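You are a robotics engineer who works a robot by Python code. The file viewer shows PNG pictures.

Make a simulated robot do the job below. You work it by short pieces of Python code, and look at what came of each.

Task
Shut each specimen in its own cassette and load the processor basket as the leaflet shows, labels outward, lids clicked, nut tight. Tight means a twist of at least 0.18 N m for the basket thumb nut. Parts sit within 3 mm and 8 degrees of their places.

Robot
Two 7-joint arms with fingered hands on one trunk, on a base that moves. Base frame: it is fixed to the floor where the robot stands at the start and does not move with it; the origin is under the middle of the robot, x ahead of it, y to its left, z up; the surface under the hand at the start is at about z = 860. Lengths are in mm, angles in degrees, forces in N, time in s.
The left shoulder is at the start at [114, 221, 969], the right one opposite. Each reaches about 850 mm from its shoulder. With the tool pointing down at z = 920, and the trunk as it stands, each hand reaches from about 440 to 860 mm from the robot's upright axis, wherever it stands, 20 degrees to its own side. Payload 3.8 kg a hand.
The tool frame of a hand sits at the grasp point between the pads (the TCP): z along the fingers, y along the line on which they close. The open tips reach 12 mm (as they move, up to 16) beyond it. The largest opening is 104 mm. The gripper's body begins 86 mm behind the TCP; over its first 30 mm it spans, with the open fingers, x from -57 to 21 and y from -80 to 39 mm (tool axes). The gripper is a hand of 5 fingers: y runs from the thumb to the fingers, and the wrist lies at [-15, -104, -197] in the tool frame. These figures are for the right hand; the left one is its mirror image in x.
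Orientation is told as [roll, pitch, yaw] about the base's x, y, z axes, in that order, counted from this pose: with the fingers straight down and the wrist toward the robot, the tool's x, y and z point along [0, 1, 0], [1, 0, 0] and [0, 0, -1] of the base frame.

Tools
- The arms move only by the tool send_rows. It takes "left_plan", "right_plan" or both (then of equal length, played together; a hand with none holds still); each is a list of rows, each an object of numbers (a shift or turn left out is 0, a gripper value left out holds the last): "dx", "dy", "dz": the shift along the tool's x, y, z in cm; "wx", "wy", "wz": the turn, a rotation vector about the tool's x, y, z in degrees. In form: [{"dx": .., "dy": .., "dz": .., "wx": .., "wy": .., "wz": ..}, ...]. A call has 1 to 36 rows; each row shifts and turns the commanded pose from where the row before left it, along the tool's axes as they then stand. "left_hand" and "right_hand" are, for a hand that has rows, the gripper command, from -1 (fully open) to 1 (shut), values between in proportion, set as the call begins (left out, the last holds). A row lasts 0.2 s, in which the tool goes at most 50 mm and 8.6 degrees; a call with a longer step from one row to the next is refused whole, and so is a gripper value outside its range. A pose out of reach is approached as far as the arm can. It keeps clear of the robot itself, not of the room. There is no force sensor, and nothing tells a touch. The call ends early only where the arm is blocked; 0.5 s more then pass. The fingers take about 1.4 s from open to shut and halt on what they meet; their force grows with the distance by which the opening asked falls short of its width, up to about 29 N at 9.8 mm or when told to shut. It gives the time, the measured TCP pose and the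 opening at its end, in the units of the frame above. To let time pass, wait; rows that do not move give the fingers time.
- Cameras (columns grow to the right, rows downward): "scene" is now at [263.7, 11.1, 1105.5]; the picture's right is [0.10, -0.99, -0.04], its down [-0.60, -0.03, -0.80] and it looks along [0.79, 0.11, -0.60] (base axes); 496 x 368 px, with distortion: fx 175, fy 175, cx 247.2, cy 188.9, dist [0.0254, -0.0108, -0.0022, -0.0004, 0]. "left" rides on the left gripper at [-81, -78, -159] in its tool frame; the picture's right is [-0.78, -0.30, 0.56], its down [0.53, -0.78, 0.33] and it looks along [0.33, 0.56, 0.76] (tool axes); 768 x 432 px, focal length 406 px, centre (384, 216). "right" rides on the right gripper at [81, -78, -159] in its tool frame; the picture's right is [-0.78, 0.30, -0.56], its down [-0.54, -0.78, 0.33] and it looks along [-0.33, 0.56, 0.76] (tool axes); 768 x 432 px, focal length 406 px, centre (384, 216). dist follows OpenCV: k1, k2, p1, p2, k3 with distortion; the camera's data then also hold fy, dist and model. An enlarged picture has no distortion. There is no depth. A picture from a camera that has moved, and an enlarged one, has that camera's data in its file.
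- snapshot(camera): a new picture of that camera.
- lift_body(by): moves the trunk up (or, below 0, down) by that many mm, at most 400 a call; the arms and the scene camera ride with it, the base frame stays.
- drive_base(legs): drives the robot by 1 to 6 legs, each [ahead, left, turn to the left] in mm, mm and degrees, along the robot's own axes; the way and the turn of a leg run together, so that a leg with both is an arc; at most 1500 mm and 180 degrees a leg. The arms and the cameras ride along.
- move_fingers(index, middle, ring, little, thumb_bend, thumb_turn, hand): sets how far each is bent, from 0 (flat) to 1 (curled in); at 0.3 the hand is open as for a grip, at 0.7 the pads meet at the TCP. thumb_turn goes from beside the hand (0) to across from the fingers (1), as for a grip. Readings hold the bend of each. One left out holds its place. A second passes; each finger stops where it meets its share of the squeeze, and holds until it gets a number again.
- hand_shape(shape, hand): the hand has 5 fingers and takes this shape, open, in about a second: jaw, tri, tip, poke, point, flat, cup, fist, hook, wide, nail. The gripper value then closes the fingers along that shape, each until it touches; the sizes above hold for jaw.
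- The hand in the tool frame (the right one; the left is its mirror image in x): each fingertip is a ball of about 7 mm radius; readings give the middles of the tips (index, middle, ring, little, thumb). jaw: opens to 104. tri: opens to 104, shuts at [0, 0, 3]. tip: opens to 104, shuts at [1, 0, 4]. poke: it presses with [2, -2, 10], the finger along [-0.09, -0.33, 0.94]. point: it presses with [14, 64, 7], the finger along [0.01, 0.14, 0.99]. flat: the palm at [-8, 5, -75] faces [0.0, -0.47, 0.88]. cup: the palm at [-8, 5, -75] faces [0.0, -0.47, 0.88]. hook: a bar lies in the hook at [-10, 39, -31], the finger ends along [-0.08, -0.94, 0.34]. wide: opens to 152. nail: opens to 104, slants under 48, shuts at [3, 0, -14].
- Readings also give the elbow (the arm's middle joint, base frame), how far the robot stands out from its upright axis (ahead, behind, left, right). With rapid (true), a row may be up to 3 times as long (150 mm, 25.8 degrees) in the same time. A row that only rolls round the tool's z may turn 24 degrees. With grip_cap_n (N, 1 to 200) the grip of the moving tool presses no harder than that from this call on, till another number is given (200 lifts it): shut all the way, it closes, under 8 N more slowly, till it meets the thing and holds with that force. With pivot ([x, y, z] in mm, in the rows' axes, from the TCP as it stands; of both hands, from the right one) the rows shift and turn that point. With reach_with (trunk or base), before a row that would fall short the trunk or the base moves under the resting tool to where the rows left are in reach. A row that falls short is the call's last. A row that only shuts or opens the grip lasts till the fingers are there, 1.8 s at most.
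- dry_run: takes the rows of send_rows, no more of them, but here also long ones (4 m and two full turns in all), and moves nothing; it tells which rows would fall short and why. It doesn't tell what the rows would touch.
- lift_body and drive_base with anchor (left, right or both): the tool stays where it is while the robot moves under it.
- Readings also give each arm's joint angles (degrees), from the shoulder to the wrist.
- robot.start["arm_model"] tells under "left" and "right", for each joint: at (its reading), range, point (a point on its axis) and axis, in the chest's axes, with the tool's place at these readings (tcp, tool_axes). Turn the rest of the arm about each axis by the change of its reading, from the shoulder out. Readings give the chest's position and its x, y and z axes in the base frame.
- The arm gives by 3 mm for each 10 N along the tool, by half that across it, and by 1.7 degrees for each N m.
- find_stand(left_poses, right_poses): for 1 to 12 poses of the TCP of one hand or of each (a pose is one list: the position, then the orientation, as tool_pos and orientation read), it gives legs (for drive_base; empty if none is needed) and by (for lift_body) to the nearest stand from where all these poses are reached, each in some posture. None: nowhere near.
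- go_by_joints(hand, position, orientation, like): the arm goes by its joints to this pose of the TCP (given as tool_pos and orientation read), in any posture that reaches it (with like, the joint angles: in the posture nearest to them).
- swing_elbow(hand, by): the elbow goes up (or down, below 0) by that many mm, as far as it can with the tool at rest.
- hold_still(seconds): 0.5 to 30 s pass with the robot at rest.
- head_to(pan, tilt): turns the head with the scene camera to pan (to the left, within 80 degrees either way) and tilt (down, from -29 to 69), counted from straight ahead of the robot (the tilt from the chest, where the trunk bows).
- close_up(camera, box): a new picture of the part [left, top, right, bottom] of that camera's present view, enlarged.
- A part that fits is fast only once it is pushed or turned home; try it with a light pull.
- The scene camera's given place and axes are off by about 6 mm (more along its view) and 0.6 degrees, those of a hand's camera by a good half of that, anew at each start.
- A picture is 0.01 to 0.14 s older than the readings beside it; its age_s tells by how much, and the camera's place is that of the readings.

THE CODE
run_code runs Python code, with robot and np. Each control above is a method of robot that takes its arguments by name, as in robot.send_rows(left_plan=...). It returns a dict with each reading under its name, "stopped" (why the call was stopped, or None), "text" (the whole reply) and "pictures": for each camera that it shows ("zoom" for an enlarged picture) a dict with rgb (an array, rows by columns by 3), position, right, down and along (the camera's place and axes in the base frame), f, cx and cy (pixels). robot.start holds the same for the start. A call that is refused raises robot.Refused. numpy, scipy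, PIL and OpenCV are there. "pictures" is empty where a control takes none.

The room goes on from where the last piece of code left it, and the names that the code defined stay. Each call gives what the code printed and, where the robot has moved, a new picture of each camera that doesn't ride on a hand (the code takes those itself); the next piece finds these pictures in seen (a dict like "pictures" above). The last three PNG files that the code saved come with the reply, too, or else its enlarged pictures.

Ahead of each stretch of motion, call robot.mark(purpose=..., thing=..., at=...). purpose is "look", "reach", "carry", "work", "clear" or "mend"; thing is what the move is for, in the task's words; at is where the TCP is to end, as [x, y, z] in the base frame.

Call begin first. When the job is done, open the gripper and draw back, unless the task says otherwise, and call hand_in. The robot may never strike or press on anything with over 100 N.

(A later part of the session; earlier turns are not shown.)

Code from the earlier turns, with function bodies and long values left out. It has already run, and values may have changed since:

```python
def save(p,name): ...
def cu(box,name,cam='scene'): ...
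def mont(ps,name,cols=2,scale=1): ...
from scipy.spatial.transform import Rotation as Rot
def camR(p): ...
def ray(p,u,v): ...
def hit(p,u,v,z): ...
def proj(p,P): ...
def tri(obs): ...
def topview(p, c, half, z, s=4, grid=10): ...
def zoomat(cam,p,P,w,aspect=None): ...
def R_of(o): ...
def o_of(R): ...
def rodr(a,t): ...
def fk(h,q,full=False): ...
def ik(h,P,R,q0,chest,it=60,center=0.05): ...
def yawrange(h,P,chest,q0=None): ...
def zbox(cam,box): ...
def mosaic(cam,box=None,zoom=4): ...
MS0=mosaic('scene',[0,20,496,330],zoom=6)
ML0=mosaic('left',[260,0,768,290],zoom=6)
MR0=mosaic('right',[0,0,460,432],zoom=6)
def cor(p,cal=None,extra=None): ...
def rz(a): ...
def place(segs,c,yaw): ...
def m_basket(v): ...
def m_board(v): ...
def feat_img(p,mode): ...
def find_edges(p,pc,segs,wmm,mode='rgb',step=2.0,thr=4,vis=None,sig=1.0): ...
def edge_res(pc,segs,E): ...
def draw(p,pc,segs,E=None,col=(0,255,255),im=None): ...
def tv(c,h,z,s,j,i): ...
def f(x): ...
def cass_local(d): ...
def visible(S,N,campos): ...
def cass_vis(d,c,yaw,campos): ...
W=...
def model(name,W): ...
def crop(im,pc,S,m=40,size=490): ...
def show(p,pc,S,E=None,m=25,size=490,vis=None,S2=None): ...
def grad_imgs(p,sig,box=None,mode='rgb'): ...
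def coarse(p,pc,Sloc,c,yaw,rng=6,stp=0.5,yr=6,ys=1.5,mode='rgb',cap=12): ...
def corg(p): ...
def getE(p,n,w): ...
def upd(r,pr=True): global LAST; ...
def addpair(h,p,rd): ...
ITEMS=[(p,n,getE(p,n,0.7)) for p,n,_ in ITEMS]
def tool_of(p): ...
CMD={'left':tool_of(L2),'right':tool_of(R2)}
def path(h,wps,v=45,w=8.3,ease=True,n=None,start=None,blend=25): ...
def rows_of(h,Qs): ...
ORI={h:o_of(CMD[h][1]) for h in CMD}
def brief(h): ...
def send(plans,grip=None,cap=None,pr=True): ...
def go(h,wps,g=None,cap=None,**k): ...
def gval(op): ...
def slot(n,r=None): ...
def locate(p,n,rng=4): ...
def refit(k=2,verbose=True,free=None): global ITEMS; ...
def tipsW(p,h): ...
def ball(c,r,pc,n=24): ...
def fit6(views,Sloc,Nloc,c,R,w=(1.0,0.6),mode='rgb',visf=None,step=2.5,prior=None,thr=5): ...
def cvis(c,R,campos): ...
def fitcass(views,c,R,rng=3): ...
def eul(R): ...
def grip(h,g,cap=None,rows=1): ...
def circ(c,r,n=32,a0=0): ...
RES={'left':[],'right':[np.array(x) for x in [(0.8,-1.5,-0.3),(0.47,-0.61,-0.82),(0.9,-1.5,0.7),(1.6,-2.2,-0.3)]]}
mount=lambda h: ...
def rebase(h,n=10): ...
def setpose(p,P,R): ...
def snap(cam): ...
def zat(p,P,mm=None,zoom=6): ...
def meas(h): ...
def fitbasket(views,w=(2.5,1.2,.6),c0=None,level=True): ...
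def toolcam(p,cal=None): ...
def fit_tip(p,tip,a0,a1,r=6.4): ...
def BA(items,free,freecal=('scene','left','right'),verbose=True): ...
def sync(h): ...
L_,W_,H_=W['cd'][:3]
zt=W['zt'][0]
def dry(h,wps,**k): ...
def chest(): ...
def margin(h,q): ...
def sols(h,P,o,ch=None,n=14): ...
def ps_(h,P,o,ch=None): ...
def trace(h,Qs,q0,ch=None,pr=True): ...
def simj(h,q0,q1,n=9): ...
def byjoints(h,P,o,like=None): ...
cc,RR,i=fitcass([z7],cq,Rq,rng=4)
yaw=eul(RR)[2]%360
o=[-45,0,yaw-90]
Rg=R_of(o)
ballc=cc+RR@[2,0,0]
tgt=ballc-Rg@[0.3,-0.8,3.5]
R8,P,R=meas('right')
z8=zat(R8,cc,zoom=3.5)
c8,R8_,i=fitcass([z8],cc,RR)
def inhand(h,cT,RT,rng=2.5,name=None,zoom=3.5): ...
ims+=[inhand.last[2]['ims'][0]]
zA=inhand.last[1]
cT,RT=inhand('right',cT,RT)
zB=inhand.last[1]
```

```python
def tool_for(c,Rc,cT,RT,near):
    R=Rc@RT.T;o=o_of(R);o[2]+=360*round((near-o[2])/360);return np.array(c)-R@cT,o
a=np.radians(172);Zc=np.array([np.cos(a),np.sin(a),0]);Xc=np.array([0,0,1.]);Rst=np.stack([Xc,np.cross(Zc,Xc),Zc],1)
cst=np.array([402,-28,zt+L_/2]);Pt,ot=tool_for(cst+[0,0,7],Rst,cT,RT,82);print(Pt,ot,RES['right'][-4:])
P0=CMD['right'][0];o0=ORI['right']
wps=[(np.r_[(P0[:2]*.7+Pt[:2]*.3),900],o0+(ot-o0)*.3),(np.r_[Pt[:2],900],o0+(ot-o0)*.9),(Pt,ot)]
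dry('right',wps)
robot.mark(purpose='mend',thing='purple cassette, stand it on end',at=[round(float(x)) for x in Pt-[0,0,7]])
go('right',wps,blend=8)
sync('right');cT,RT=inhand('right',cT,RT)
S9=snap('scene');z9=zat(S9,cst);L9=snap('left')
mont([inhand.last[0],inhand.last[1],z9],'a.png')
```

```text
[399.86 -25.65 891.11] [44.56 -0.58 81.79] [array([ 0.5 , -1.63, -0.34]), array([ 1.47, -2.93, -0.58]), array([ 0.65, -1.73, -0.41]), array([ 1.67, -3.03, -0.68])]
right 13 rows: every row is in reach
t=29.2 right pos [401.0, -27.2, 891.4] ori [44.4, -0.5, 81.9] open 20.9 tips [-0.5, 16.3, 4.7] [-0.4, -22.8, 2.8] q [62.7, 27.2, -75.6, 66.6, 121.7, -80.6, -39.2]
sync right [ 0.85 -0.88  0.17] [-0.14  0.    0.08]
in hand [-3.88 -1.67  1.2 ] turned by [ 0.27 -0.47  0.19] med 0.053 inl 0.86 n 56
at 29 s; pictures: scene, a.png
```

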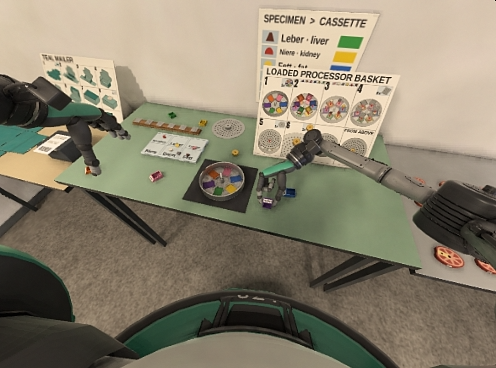

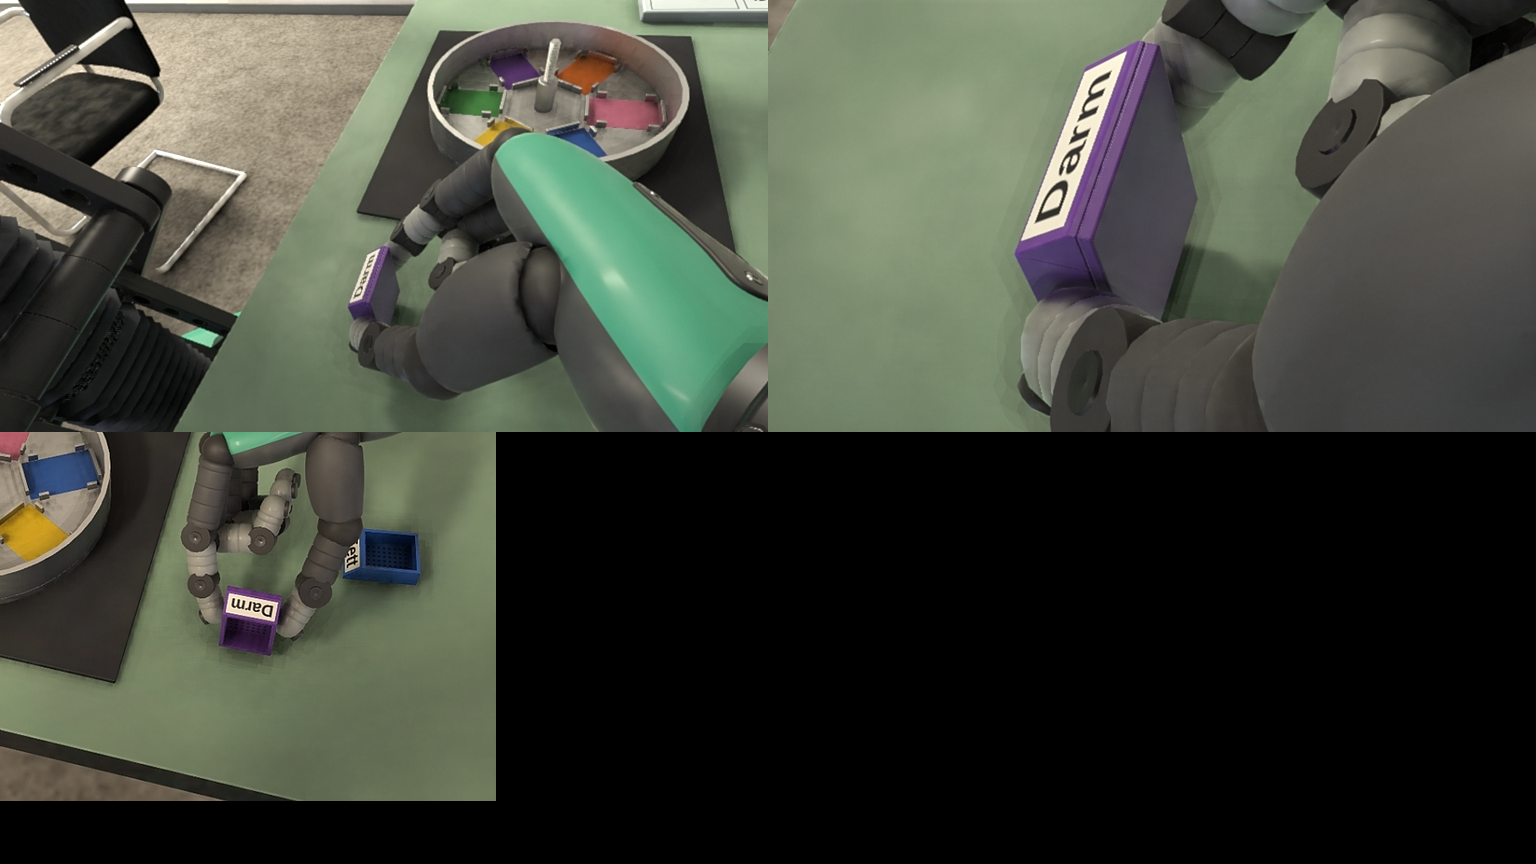

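```python
R9,zh9,_=inhand.last
zbk=zat(R9,W['basket'][:3],mm=150)
c_,Rb,i=fitbasket([zbk],w=(3,1.5,.7));print(c_-W['basket'][:3],eul(Rb),i['inl'],i['n'])
ITEMS.append((zbk,'basket',i['Es'][0][1]));refit(1)
zt=W['zt'][0];P,R=CMD['right']
c9,R9_,i=fitcass([zh9,z9],P+R@cT,R@RT);print(c9,R9_,i['sd'],i['med'],i['inl'],'gap',c9[2]-L_/2-zt)
mont(i['ims'],'a.png')
pc=corg(R9);print('chair foot',hit(pc,245,175,0),hit(pc,160,272,0),hit(pc,155,153,0))
```

```text
[ 0.77  0.51 -0.49] [ 0.02 -0.04 -9.39] 0.9927536231884058 138
scene [ 0.62  1.62 -7.98 -0.21  0.03  0.07] +- [0.65 0.56 0.74 0.07 0.08 0.08]
left [ 1.79  0.1  -4.18  0.04  0.24 -0.01] +- [0.78 0.68 0.8  0.09 0.09 0.1 ]
right [-2.37  1.67  5.46 -0.   -0.23 -0.31] +- [0.36 0.38 0.66 0.07 0.07 0.07]
basket [484.69 132.13 868.85  -9.43  28.04  69.96  28.93] +- [0.46 0.39 0.59 0.07 0.05 0.08 0.04]
board [656.33 362.52 870.73  -8.14  65.01  79.99  59.55  73.8 ] +- [0.62 0.48 0.6  0.07 0.04 0.03 0.06 0.06]
cd [40.9  27.9  11.72 11.69  9.48  1.94  2.61] +- [0.07 0.05 0.05 0.11 0.05 0.03 0.18]
zt [860.86] +- [0.61]
cost 192.7 [('r17.1', 'basket', 19, 0.02), ('r17.1', 'basket', 22, 0.01), ('r17.1', 'basket', 15, 0.01), ('r17.1', 'board', 29, 0.02), ('r29.2', 'basket', 86, 0.04)]
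noise {'r10.2': [0.08, 0.24, -0.64, -0.05, 0.05, -0.05]} extra [array([0.3, 0.4])]
[401.9  -28.36 887.54] [[-0.01  0.14 -0.99]
 [ 0.    0.99  0.14]
 [ 1.   -0.   -0.01]] [0.04 0.08 0.1  0.31 0.15 0.25] 0.06386843955693665 0.7475728155339806 gap 6.23456961149634
chair foot [-433.87  886.22    0.  ] [-568.5   437.68    0.  ] [-916.12 1010.12    0.  ]
at 29 s; pictures: a.png
```

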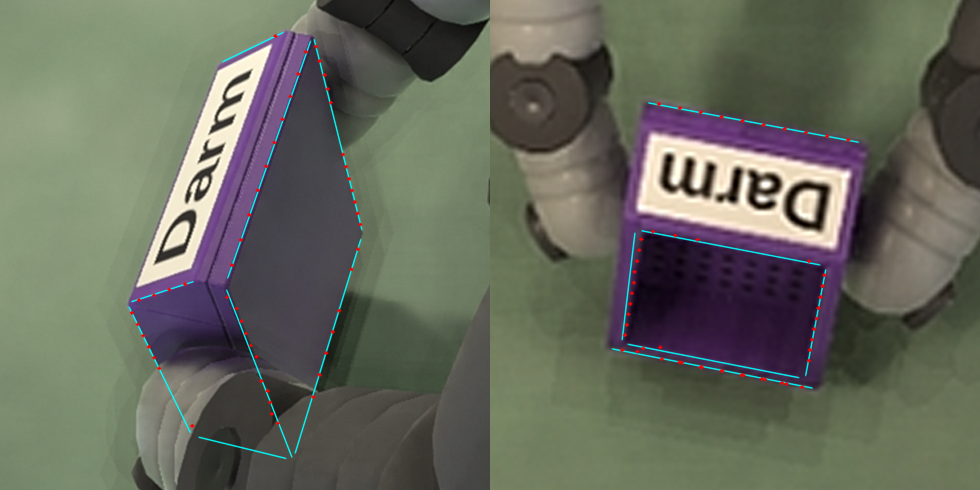

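```python
P0=CMD['right'][0];o0=ORI['right'].copy()
go('right',[(P0+[0,0,-6.6],o0)],v=4)
robot.mark(purpose='clear',thing='purple cassette',at=[430,-32,925])
grip('right',gval(44),rows=2)
c=W['blue'];P0=CMD['right'][0]
wps=[(P0+[28,-4,42],o0),([c[0],c[1]+8,935],[0,0,c[2]+90]),([c[0],c[1],897],c[2]+90)]
p,P,R=meas('right');z=zat(p,c9,zoom=3.5);cs,Rs,i=fitcass([z],c9-[0,0,6.3],R9_);print(cs,Rs)
dry('right',wps);dry('right',wps+[([c[0],c[1],950],c[2]+80),([501,86,950],20.6),([501,86,880],20.6)])
save(z,'a.png')
```

```text
t=30.0 right pos [400.2, -25.3, 886.1] ori [44.4, -0.7, 82.0] open 20.9 tips [-0.5, 16.3, 4.7] [-0.4, -22.8, 2.8] q [62.2, 26.7, -75.6, 65.7, 121.5, -80.5, -40.0]
t=31.6 right pos [400.4, -25.3, 886.2] ori [44.4, -0.7, 81.9] open 44.4 tips [0.5, 29.9, 4.1] [-0.9, -30.0, 2.9] q [62.2, 26.8, -75.6, 65.8, 121.5, -80.5, -40.0]
[402.17 -27.62 878.25] [[-0.    0.16 -0.99]
 [ 0.01  0.99  0.16]
 [ 1.   -0.01 -0.01]]
right 16 rows: every row is in reach
right 36 rows: every row is in reach
at 32 s; pictures: scene, a.png
```

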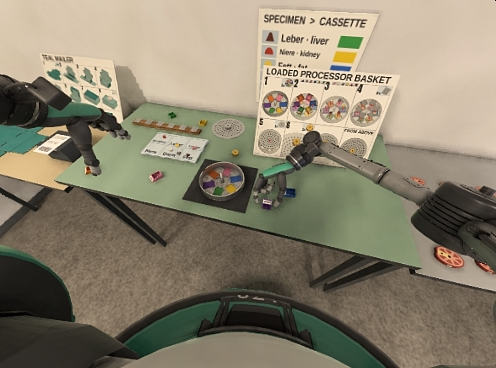

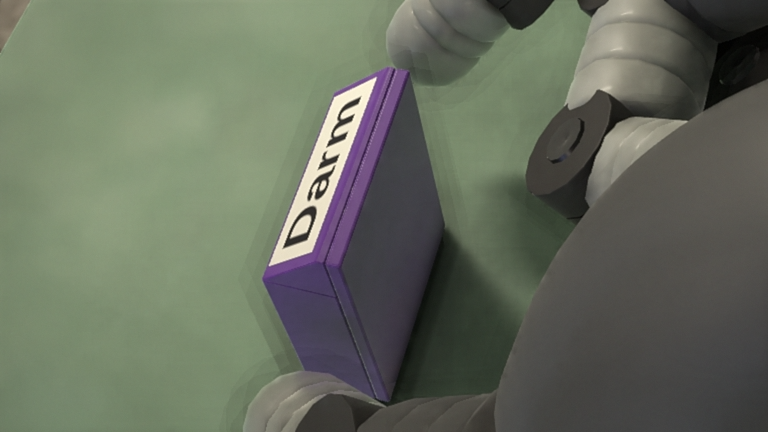

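```python
robot.mark(purpose='reach',thing='blue cassette',at=[459,-102,872])
go('right',wps,blend=20)
sync('right');R10,P,R=meas('right');z=zat(R10,[*c[:2],866],zoom=4)
cb,Rb,i=fitcass([z],[*c[:2],zt],rz(c[2]),rng=4);print(cb,eul(Rb),i['sd'],i['med'],i['inl'],'W',c,zt)
ITEMS.append((z,'blue',i['Es'][0][1]));refit(1)
mont([R10]+i['ims'],'a.png')
```

```text
t=35.2 right pos [461.4, -104.0, 898.4] ori [0.0, 0.1, 178.3] open 44.6 tips [0.5, 29.9, 4.1] [-0.9, -30.0, 2.9] q [77.7, 18.2, -86.7, 59.2, 103.4, -107.7, -134.9]
sync right [ 1.31 -2.47  1.06] [-0.02  0.06 -0.04]
[ 458.59 -103.08  861.09] [-0.51  0.13 88.32] [0.2  0.2  0.42 0.3  0.4  0.21] 0.06123072261222301 0.9572649572649573 W [ 459.42 -102.16   88.45] 860.8596515185628
scene [ 0.88  1.76 -8.26 -0.22  0.02  0.07] +- [0.59 0.55 0.63 0.07 0.08 0.08]
left [ 2.05  0.18 -4.46  0.03  0.24 -0.  ] +- [0.73 0.66 0.73 0.09 0.09 0.1 ]
right [-2.36  1.93  5.27 -0.01 -0.23 -0.31] +- [0.34 0.34 0.52 0.06 0.07 0.07]
basket [484.47 131.82 868.94  -9.43  28.04  69.96  28.93] +- [0.36 0.32 0.53 0.07 0.05 0.08 0.04]
board [656.11 362.21 870.85  -8.14  65.02  79.99  59.55  73.8 ] +- [0.56 0.43 0.53 0.07 0.04 0.03 0.06 0.06]
cd [40.89 27.88 11.73 11.83  9.48  1.93  2.53] +- [0.07 0.04 0.05 0.1  0.05 0.03 0.18]
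zt [860.98] +- [0.53]
cost 200.0 [('r17.1', 'basket', 22, 0.01), ('r17.1', 'basket', 15, 0.01), ('r17.1', 'board', 29, 0.01), ('r29.2', 'basket', 86, 0.05), ('r35.2', 'blue', 87, 0.06)]
noise {'r10.2': [0.01, 0.17, -0.61, -0.05, 0.05, -0.05]} extra [array([ 0.1, -0.3])]
at 35 s; pictures: scene, a.png
```

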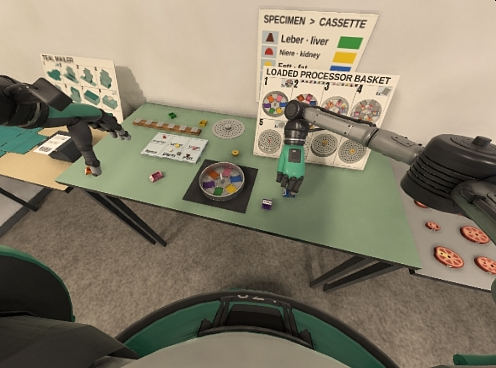

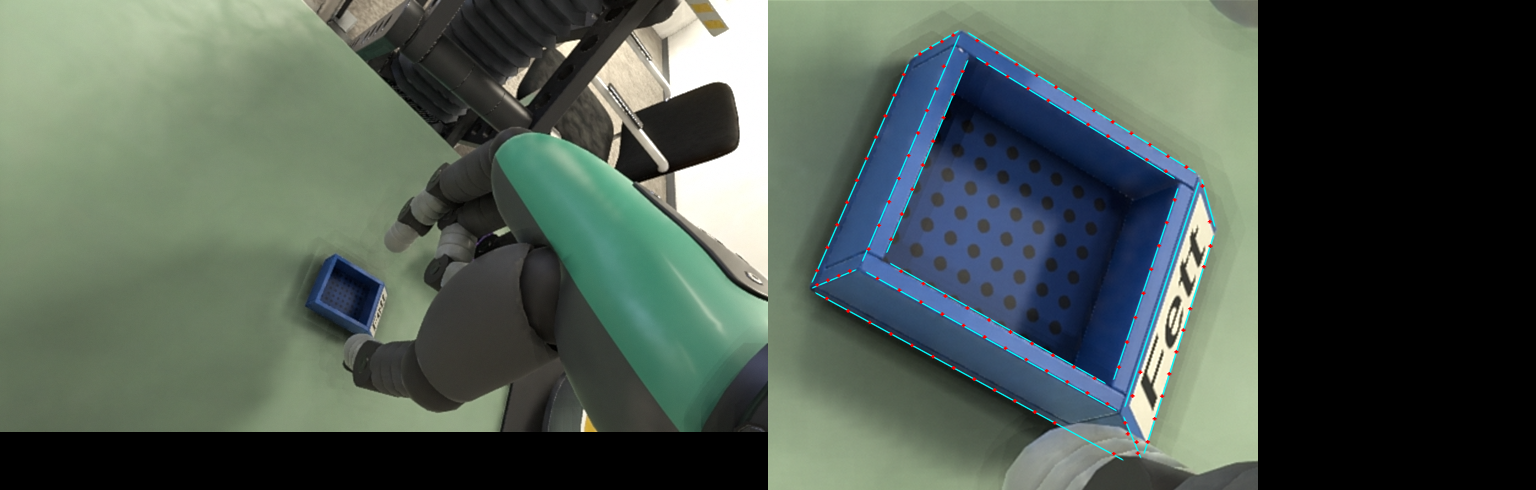

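```python
def grasp_pose(c,Rc,psi_near,h,z=11.1,x=0.,y=-0.9):
    yaw=eul(Rc)[2];ps=yaw-90;ps+=180*round((psi_near-ps)/180);R=R_of([0,0,ps])
    return np.array(c)+rz(yaw)@[x,0,0]-R@[0,y,z],ps
tgt,ps=grasp_pose(cb,Rb,178,'right');print(tgt,ps)
go('right',[(tgt,ps)],v=14,g=gval(40))
P,R=CMD['right'];cT,RT=inhand('right',R.T@(cb-P),R.T@rz(eul(Rb)[2]))
```

```text
[ 457.69 -103.05  872.19] 178.3217506468099
!! off by 4.234672774976695
t=36.1 right pos [456.3, -99.1, 872.8] ori [0.0, 0.1, 178.3] open 38.3 tips [0.3, 26.0, 3.9] [0.1, -26.7, 4.1] q [75.3, 17.0, -87.2, 57.4, 101.7, -105.6, -136.1]
in hand [ 1.51 -2.77 10.56] turned by [ 0.35 -0.06  0.14] med 0.038 inl 0.89 n 120
at 36 s; pictures: scene, 250_zoom.png
```

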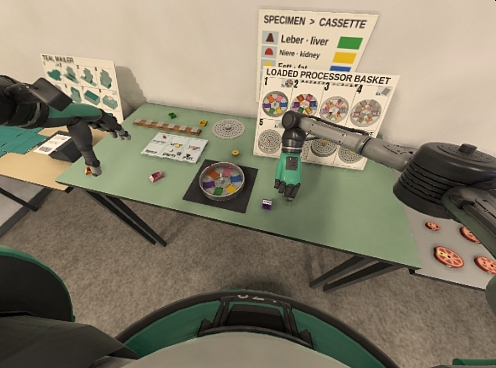

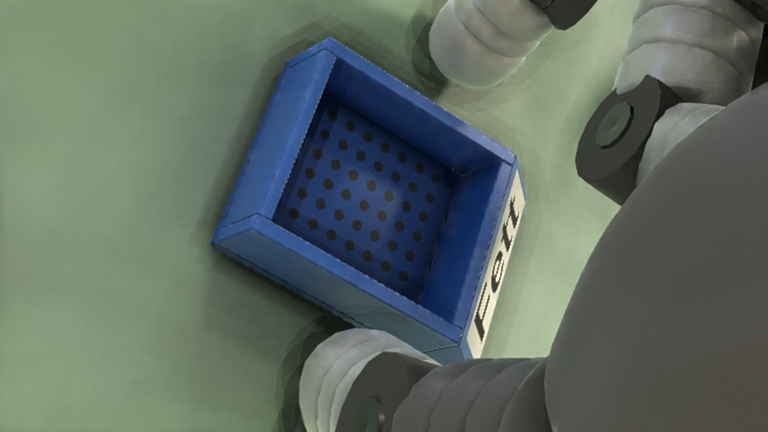

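```python
grip('right',1,cap=4,rows=5)
cT,RT=inhand('right',cT,RT);ims=[inhand.last[2]['ims'][0]]
robot.mark(purpose='carry',thing='blue cassette',at=[501,86,880])
go('right',[(CMD['right'][0]+[0,0,20],ORI['right'])],v=10)
cT,RT=inhand('right',cT,RT);ims+=[inhand.last[2]['ims'][0]];print(RES['right'][-6:])
mont(ims,'a.png')
```

```text
!! off by 4.175701596274085
t=38.0 right pos [456.3, -99.2, 873.0] ori [0.0, 0.1, 178.3] open 22.4 tips [-0.2, 18.7, 4.2] [-0.1, -20.0, 3.6] q [75.3, 17.0, -87.2, 57.4, 101.8, -105.7, -136.1]
in hand [ 1.55 -0.67 10.52] turned by [-0.    0.03 -0.01] med 0.052 inl 0.86 n 106
t=39.3 right pos [456.2, -100.0, 890.8] ori [0.0, 0.2, 178.3] open 21.2 tips [-0.2, 18.7, 4.2] [-0.1, -20.0, 3.6] q [76.4, 18.4, -86.0, 60.4, 102.5, -107.2, -134.0]
in hand [ 1.67 -0.74 10.8 ] turned by [-0.57 -0.07  0.63] med 0.049 inl 0.89 n 109
[array([-1.56,  2.09,  1.02]), array([-1.39,  3.95,  0.61]), array([-1.65,  2.02,  1.22]), array([-1.39,  3.85,  0.81]), array([-1.52,  2.25, -0.33]), array([-1.49,  3.05, -1.39])]
at 39 s; pictures: scene, a.png
```

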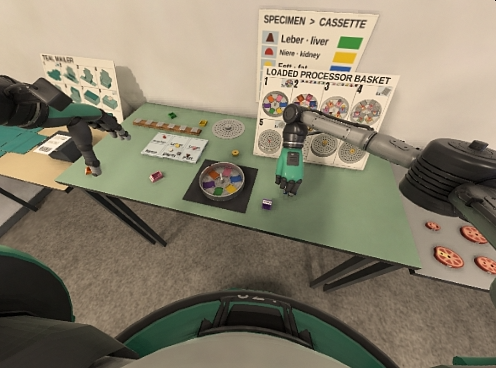

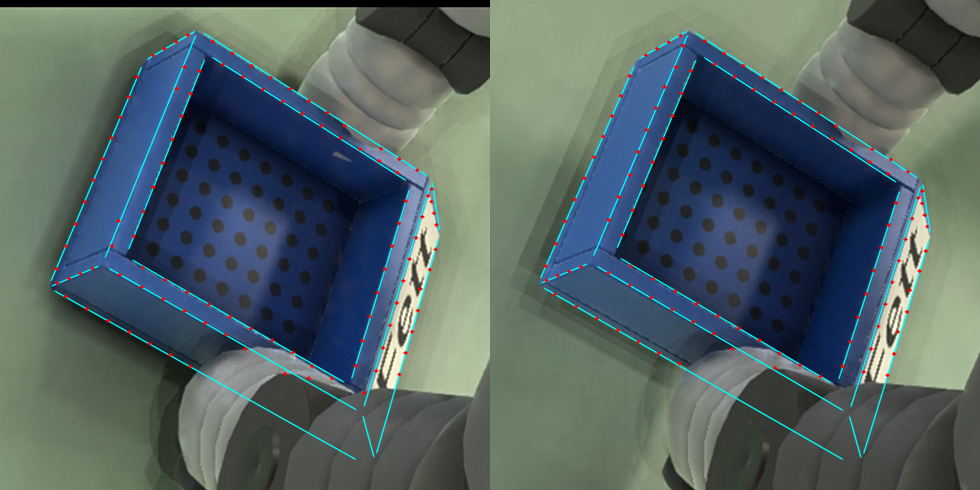

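```python
rebase('right',6)
def boxs(lo,hi):
    x0,y0,z0=lo;x1,y1,z1=hi;c=np.array([[x0,y0],[x1,y0],[x1,y1],[x0,y1]]);S=[]
    for k in range(4):
        a,b=c[k],c[(k+1)%4];S+=[[[*a,z1],[*b,z1]],[[*a,z0],[*a,z1]]]
    return np.array(S,float)
def tabs(n,h=4):
    s,th=slot(n);B=[boxs((x-3,min(y,y*16.3/14.5),0),(x+3,max(y,y*16.3/14.5),h)) for x in (-15,17.5) for y in (14.5,-14.5)]+[boxs((21,-11,0),(22.8,11,h)),boxs((-22.8,-11,0),(-21,11,h))]
    return place(np.concatenate(B),s,th)
mont([show(p,corg(p),tabs(n),size=740,m=10) for p,n in ((MS0,'blue'),(ML0,'orange'),(MR0,'pink'),(zbk,'pink'))],'a.png')
```

```text
rebased right [-1.5   2.87  0.32]
at 39 s; pictures: a.png
```

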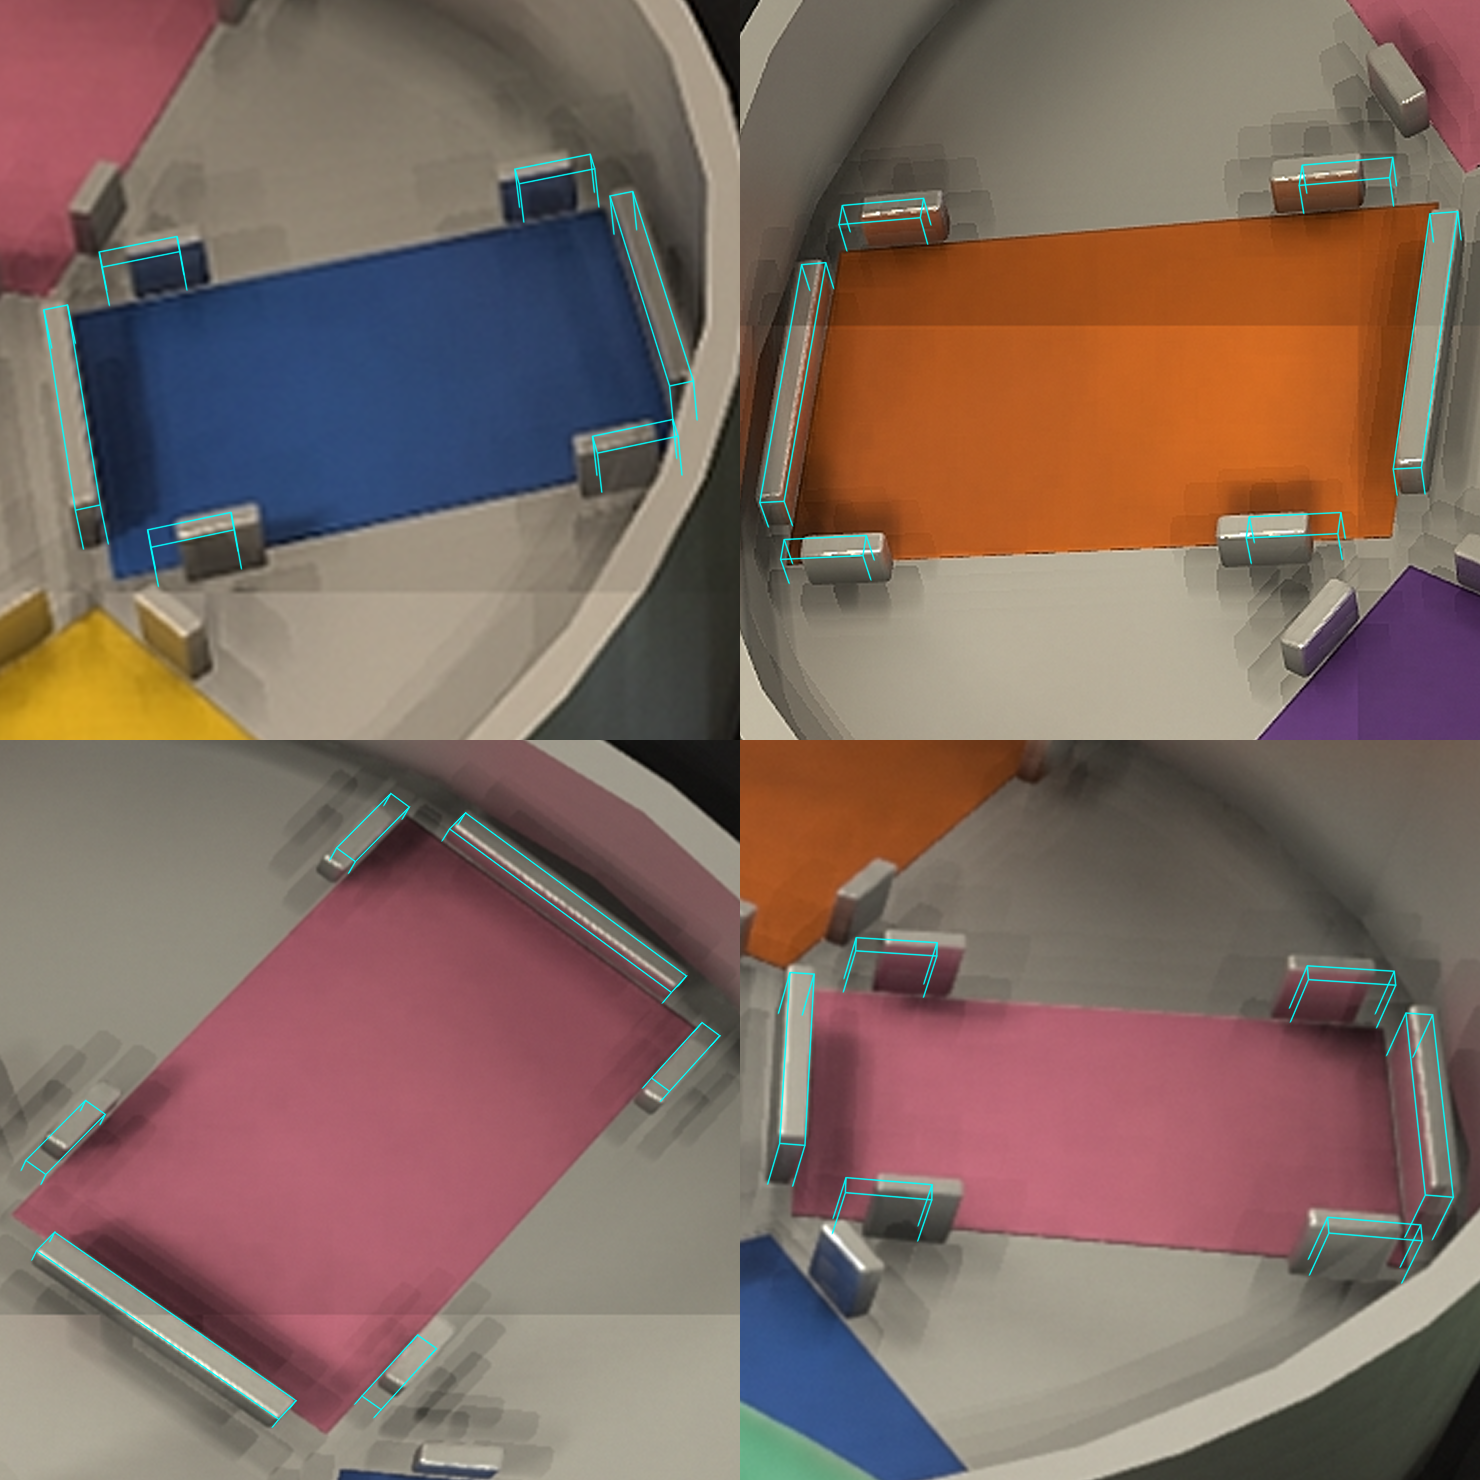

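```python
def level_tool(c,th,cT,RT,near,keep=(0,0)):
    """tool pose with given roll, pitch that puts the held thing's origin at c and its x axis at yaw th"""
    v=R_of([keep[0],keep[1],0])@RT[:,0];ps=th-np.degrees(np.arctan2(v[1],v[0]));ps+=360*round((near-ps)/360)
    o=np.array([keep[0],keep[1],ps]);return np.array(c)-R_of(o)@cT,o
s,th=slot('blue');Pt,ot=level_tool(s+[0,0,10],th,cT,RT,20);P0=CMD['right'][0];print(Pt,ot)
go('right',[([P0[0]+5,P0[1]+10,930],ORI['right'][2]-25),([Pt[0],Pt[1],930],ot[2]+3),(Pt+[0,0,6],ot),(Pt,ot)],blend=20)
def look_slot(h,n,cT,RT,others=None):
    cT,RT=inhand(h,cT,RT);p,z,i=inhand.last;P,R=CMD[h]
    zs=[z,zat(p,W['basket'][:3],mm=150)]
    c,Rb,ib=fitbasket(zs,w=(3,1.5,.7,.5))
    k=['pink','orange','purple','green','yellow','blue'].index(n);Rs=Rb@rz(60*k);s=c+Rs@[(W['basket'][4]+W['basket'][5])/2,0,0]
    d=Rs.T@(P+R@cT-s);e=eul(Rs.T@R@RT)
    print('basket seen off by',c-W['basket'][:3],eul(Rb),'n',ib['n'],'inl',round(ib['inl'],2),'sd',ib['sd'][:3]);print('cassette in slot frame',d,e,'res',RES[h][-2:])
    look_slot.ims=[z['rgb'],i['ims'][0],ib['ims'][1]];look_slot.z=zs
    return cT,RT,s,Rs,d,e
cT,RT,s_,Rs,d,e=look_slot('right','blue',cT,RT)
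mont(look_slot.ims+[zat(snap('scene'),s)],'a.png')
```

```text
[502.99  84.66 889.74] [ 0.    0.   21.33]
t=43.9 right pos [502.2, 84.8, 888.7] ori [0.1, 0.1, 21.4] open 21.1 tips [-0.2, 18.7, 4.2] [-0.1, -20.0, 3.6] q [74.0, 16.1, -91.0, 89.8, 38.5, -63.6, 63.1]
in hand [ 1.52 -0.45 11.48] turned by [-0.38 -0.03 -0.46] med 0.037 inl 0.83 n 109
basket seen off by [-0.15  0.03  0.09] [-0.03 -0.13 -9.4 ] n 189 inl 0.84 sd [0.12 0.04 0.24]
cassette in slot frame [0.24 0.42 9.15] [ 0.51 -0.04  0.43] res [array([ 0.41,  0.61, -1.42]), array([-0.79,  0.14, -1.04])]
at 44 s; pictures: scene, a.png
```

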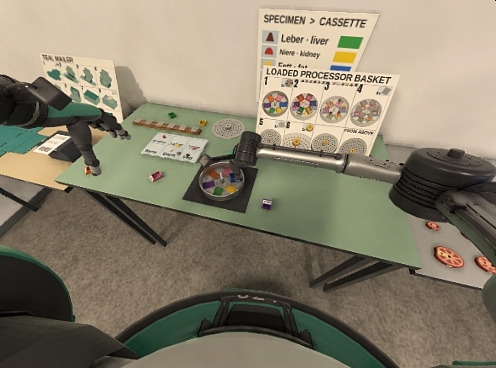

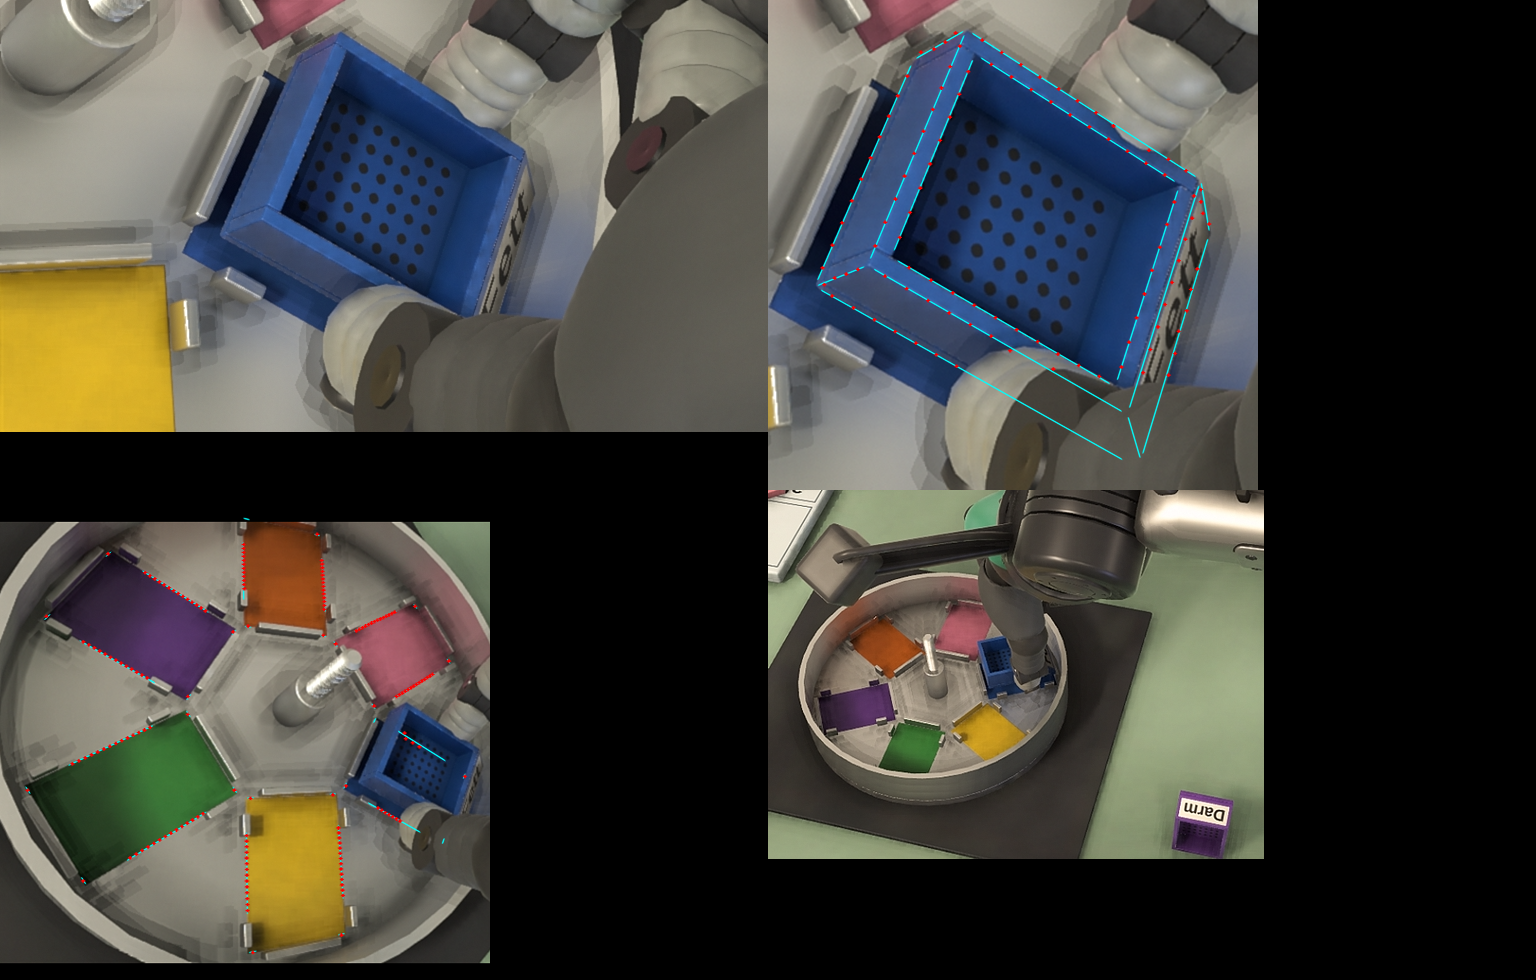

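```python
def seat(h,Rs,d,e,dz=-0.1,v=3.5):
    P,R=CMD[h];o=ORI[h].copy();o[2]-=e[2]
    lat=-(Rs@[d[0],d[1],0]);lat[2]=0
    go(h,[(P+lat+[0,0,-min(2.5,d[2]*.3)],o),(P+lat+[0,0,dz-d[2]],o)],v=v,blend=1.5)
seat('right',Rs,d,e)
cT,RT,s_,Rs,d,e=look_slot('right','blue',cT,RT)
mont(look_slot.ims+[zat(snap('scene'),s)],'a.png')
```

```text
t=44.9 right pos [503.2, 83.9, 882.4] ori [0.1, -0.1, 21.0] open 21.6 tips [-0.2, 18.6, 3.2] [-0.1, -20.2, 4.2] q [73.1, 15.8, -91.3, 89.0, 37.4, -63.2, 63.7]
in hand [ 0.49  0.3  11.51] turned by [-1.62 -1.06  1.23] med 0.157 inl 0.58 n 100
basket seen off by [-0.34 -0.5  -2.38] [-0.13 -0.03 -9.44] n 194 inl 0.85 sd [0.13 0.03 0.25]
cassette in slot frame [0.58 1.15 2.3 ] [ 2.27 -1.03 -1.21] res [array([0.75, 1.11, 1.8 ]), array([ 0.69, -0.84,  1.91])]
at 45 s; pictures: scene, a.png
```

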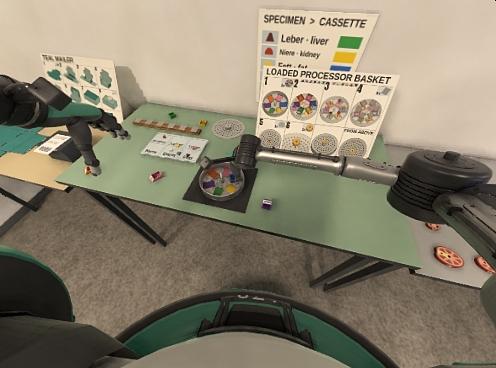

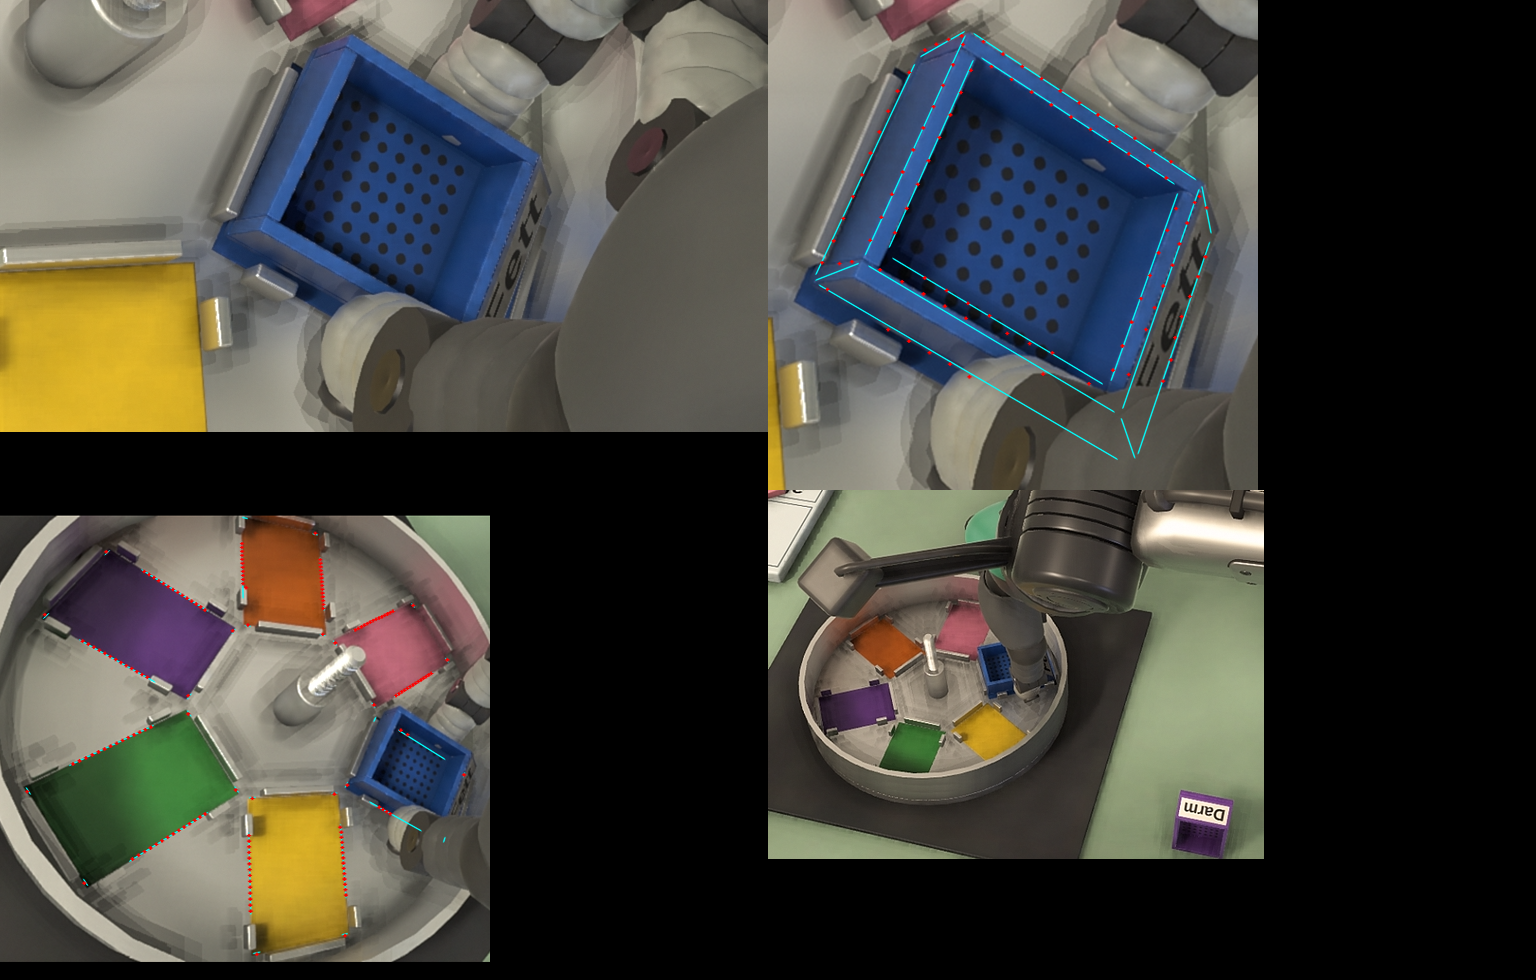

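```python
def fitcass(views,c,R,rng=3,tilts=(0,)):
    S,N=cass_local(W['cd']);p=views[0];pc=corg(p);best=None
    for tx in tilts:
      for ty in tilts:
        R1=R@Rot.from_rotvec(np.radians([tx,ty,0])).as_matrix()
        b=coarse(p,pc,(S@R1.T)[cvis(np.array(c),R1,pc['position'])],c,0,rng=rng,yr=4.5,ys=1.5)
        c2,R2,i=fit6(views,S,N,b[1],rz(b[2])@R1,w=(1.2,.8,.7,.5),visf=cvis)
        if best is None or i['inl']*i['n']>best[2]['inl']*best[2]['n']: best=(c2,R2,i)
    c,R,i=best
    i['ims']=[show(p,pc,(S@R.T+c),E,vis=cvis(c,R,pc['position'])) for p,(pc,E) in zip(views,i['Es'])]
    return c,R,i
P,R=CMD['right'];z=look_slot.z[0]
c1,R1,i=fitcass([z],P+R@cT,R@RT,rng=2,tilts=(-4,0,4));print(R.T@(c1-P),Rs.T@(c1-s_),eul(Rs.T@R1),i['inl'],i['med'],i['sd'])
def tabs_at(s,Rs,h=4.3):
    B=[boxs((x-3,min(y,y*16.4/14.8),0),(x+3,max(y,y*16.4/14.8),h)) for x in (-13,16) for y in (14.8,-14.8)]+[boxs((21.3,-11,0),(22.9,11,h)),boxs((-22.9,-11,0),(-21.3,11,h))]
    return np.concatenate(B)@Rs.T+s
S,N=cass_local(W['cd'])
save({'rgb':show(z,corg(z),S@R1.T+c1,size=1000,S2=tabs_at(s_,Rs),m=40)},'a.png')
```

```text
[ 1.59 -0.13  9.76] [-0.51  0.71  4.06] [8.06 0.26 0.25] 0.8461538461538461 0.036015048515942893 [0.34 0.14 0.43 0.35 0.48 0.24]
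at 45 s; pictures: a.png
```

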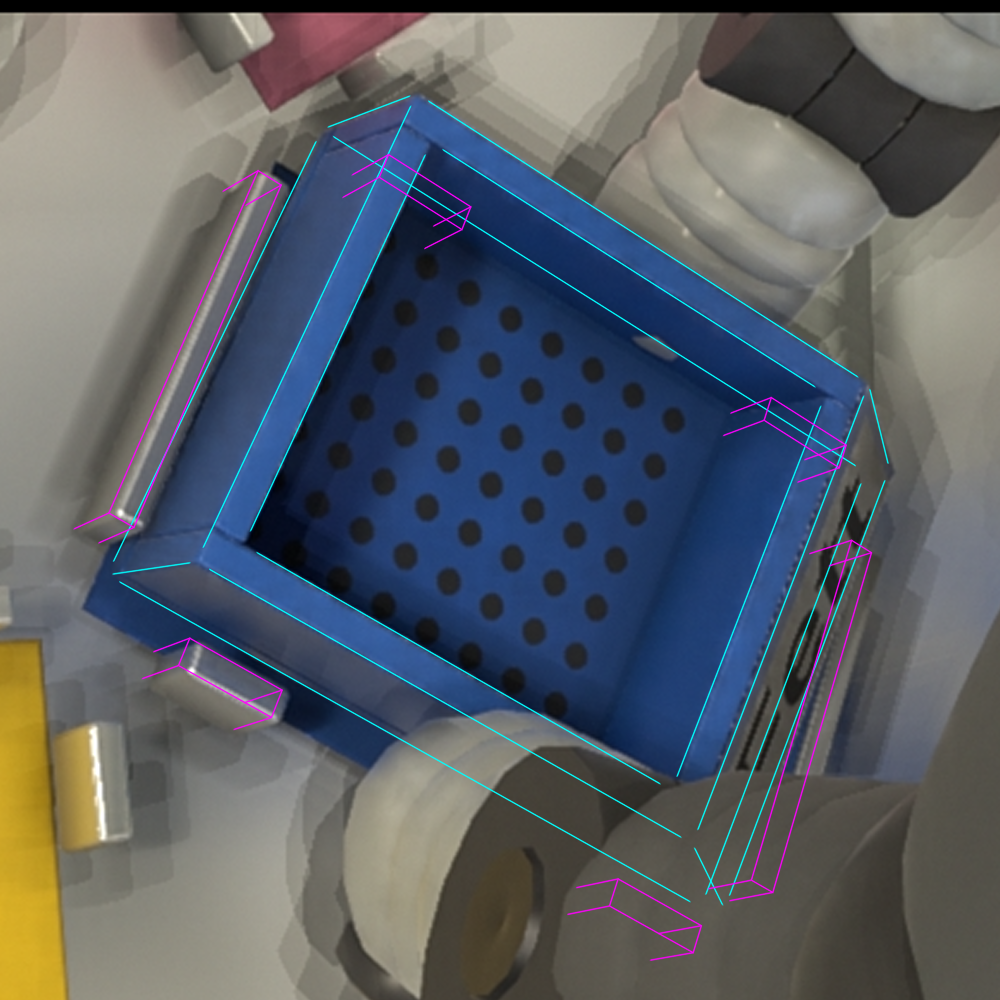

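```python
robot.mark(purpose='mend',thing='blue cassette caught on a guide',at=[502,84,880])
P,R=CMD['right'];o=ORI['right'].copy();lat=Rs@[0.1,-1.3,0];lat[2]=0
send({'right':[np.r_[P+[0,0,2.6]+lat*.4,o],np.r_[P+[0,0,2.8]+lat,o],np.r_[P+[0,0,1.6]+lat,o],np.r_[P+[0,0,0.2]+lat,o]]})
def inhand(h,cT,RT,rng=2.5,name=None,zoom=3.5,tilts=(0,)):
    p,P,R=meas(h);z=zat(p,P+R@cT,zoom=zoom);c,Rc,i=fitcass([z],P+R@cT,R@RT,rng=rng,tilts=tilts)
    if i['inl']<0.75: c,Rc,i=fitcass([z],P+R@cT,R@RT,rng=rng,tilts=(-5,0,5))
    cT2,RT2=R.T@(c-P),R.T@Rc
    print('in hand',cT2,'turned by',Rot.from_matrix(RT2@RT.T).as_rotvec(degrees=True),'med',round(i['med'],3),'inl',round(i['inl'],2),'n',i['n'])
    inhand.last=(p,z,i);return cT2,RT2
cT,RT,s_,Rs,d,e=look_slot('right','blue',cT,RT)
mont(look_slot.ims[:2],'a.png')
```

```text
t=46.0 right pos [501.9, 84.6, 880.9] ori [0.0, 0.2, 21.0] open 21.0 tips [-0.2, 18.6, 3.2] [-0.1, -20.0, 4.5] q [73.0, 15.9, -91.3, 89.3, 37.4, -63.3, 63.8]
in hand [ 1.21  0.08 10.58] turned by [-2.45  0.8  -1.88] med 0.041 inl 0.84 n 95
basket seen off by [-0.17 -0.65 -1.15] [ 0.14  0.07 -9.45] n 203 inl 0.82 sd [0.15 0.03 0.29]
cassette in slot frame [-0.25 -0.48  2.45] [ 4.66 -0.49  0.64] res [array([-0.98,  0.24, -0.23]), array([0.57, 0.41, 0.21])]
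at 46 s; pictures: scene, a.png
```

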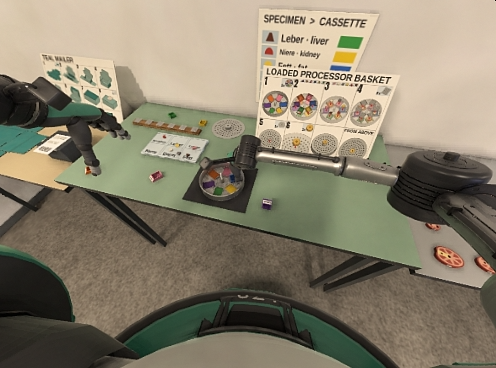

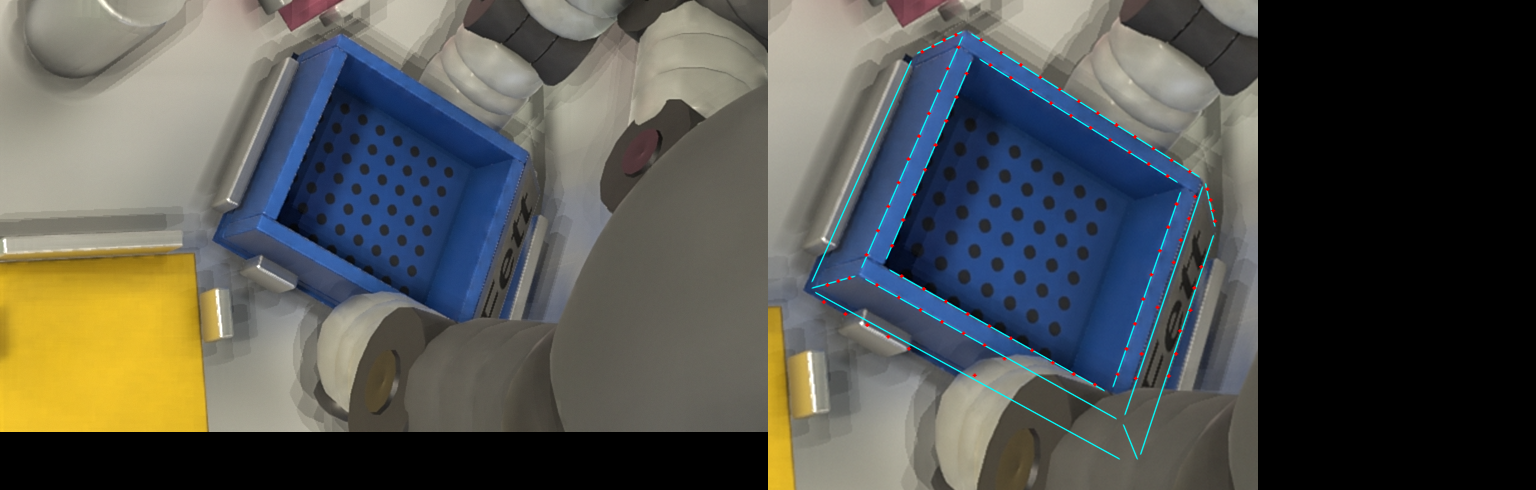

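```python
robot.mark(purpose='carry',thing='blue cassette',at=[502,84,879])
P,R=CMD['right'];go('right',[(P+[0,0,-1.8],ORI['right'])],v=2)
robot.mark(purpose='clear',thing='blue cassette',at=[500,80,940])
grip('right',gval(37),rows=2)
cT,RT,s_,Rs,d,e=look_slot('right','blue',cT,RT)
mont(look_slot.ims[:2],'a.png')
```

```text
t=46.3 right pos [501.9, 84.6, 880.8] ori [0.0, 0.2, 21.0] open 21.0 tips [-0.2, 18.6, 3.2] [-0.1, -20.0, 4.5] q [73.0, 15.8, -91.3, 89.2, 37.3, -63.3, 63.8]
t=48.0 right pos [502.7, 84.2, 881.0] ori [0.1, 0.0, 21.1] open 36.8 tips [-0.6, 26.2, 4.0] [-0.1, -22.2, 3.9] q [72.9, 15.9, -91.3, 89.2, 37.0, -63.2, 63.9]
in hand [ 1.58 -0.82 10.32] turned by [ 5.4   0.38 -0.25] med 0.037 inl 0.88 n 118
basket seen off by [-0.43 -0.93 -2.08] [-0.13 -0.01 -9.43] n 184 inl 0.84 sd [0.14 0.03 0.27]
cassette in slot frame [-0.78 -1.06  1.61] [-0.66  0.21  0.89] res [array([0.41, 0.85, 0.99]), array([1.37, 0.01, 2.11])]
at 48 s; pictures: scene, a.png
```

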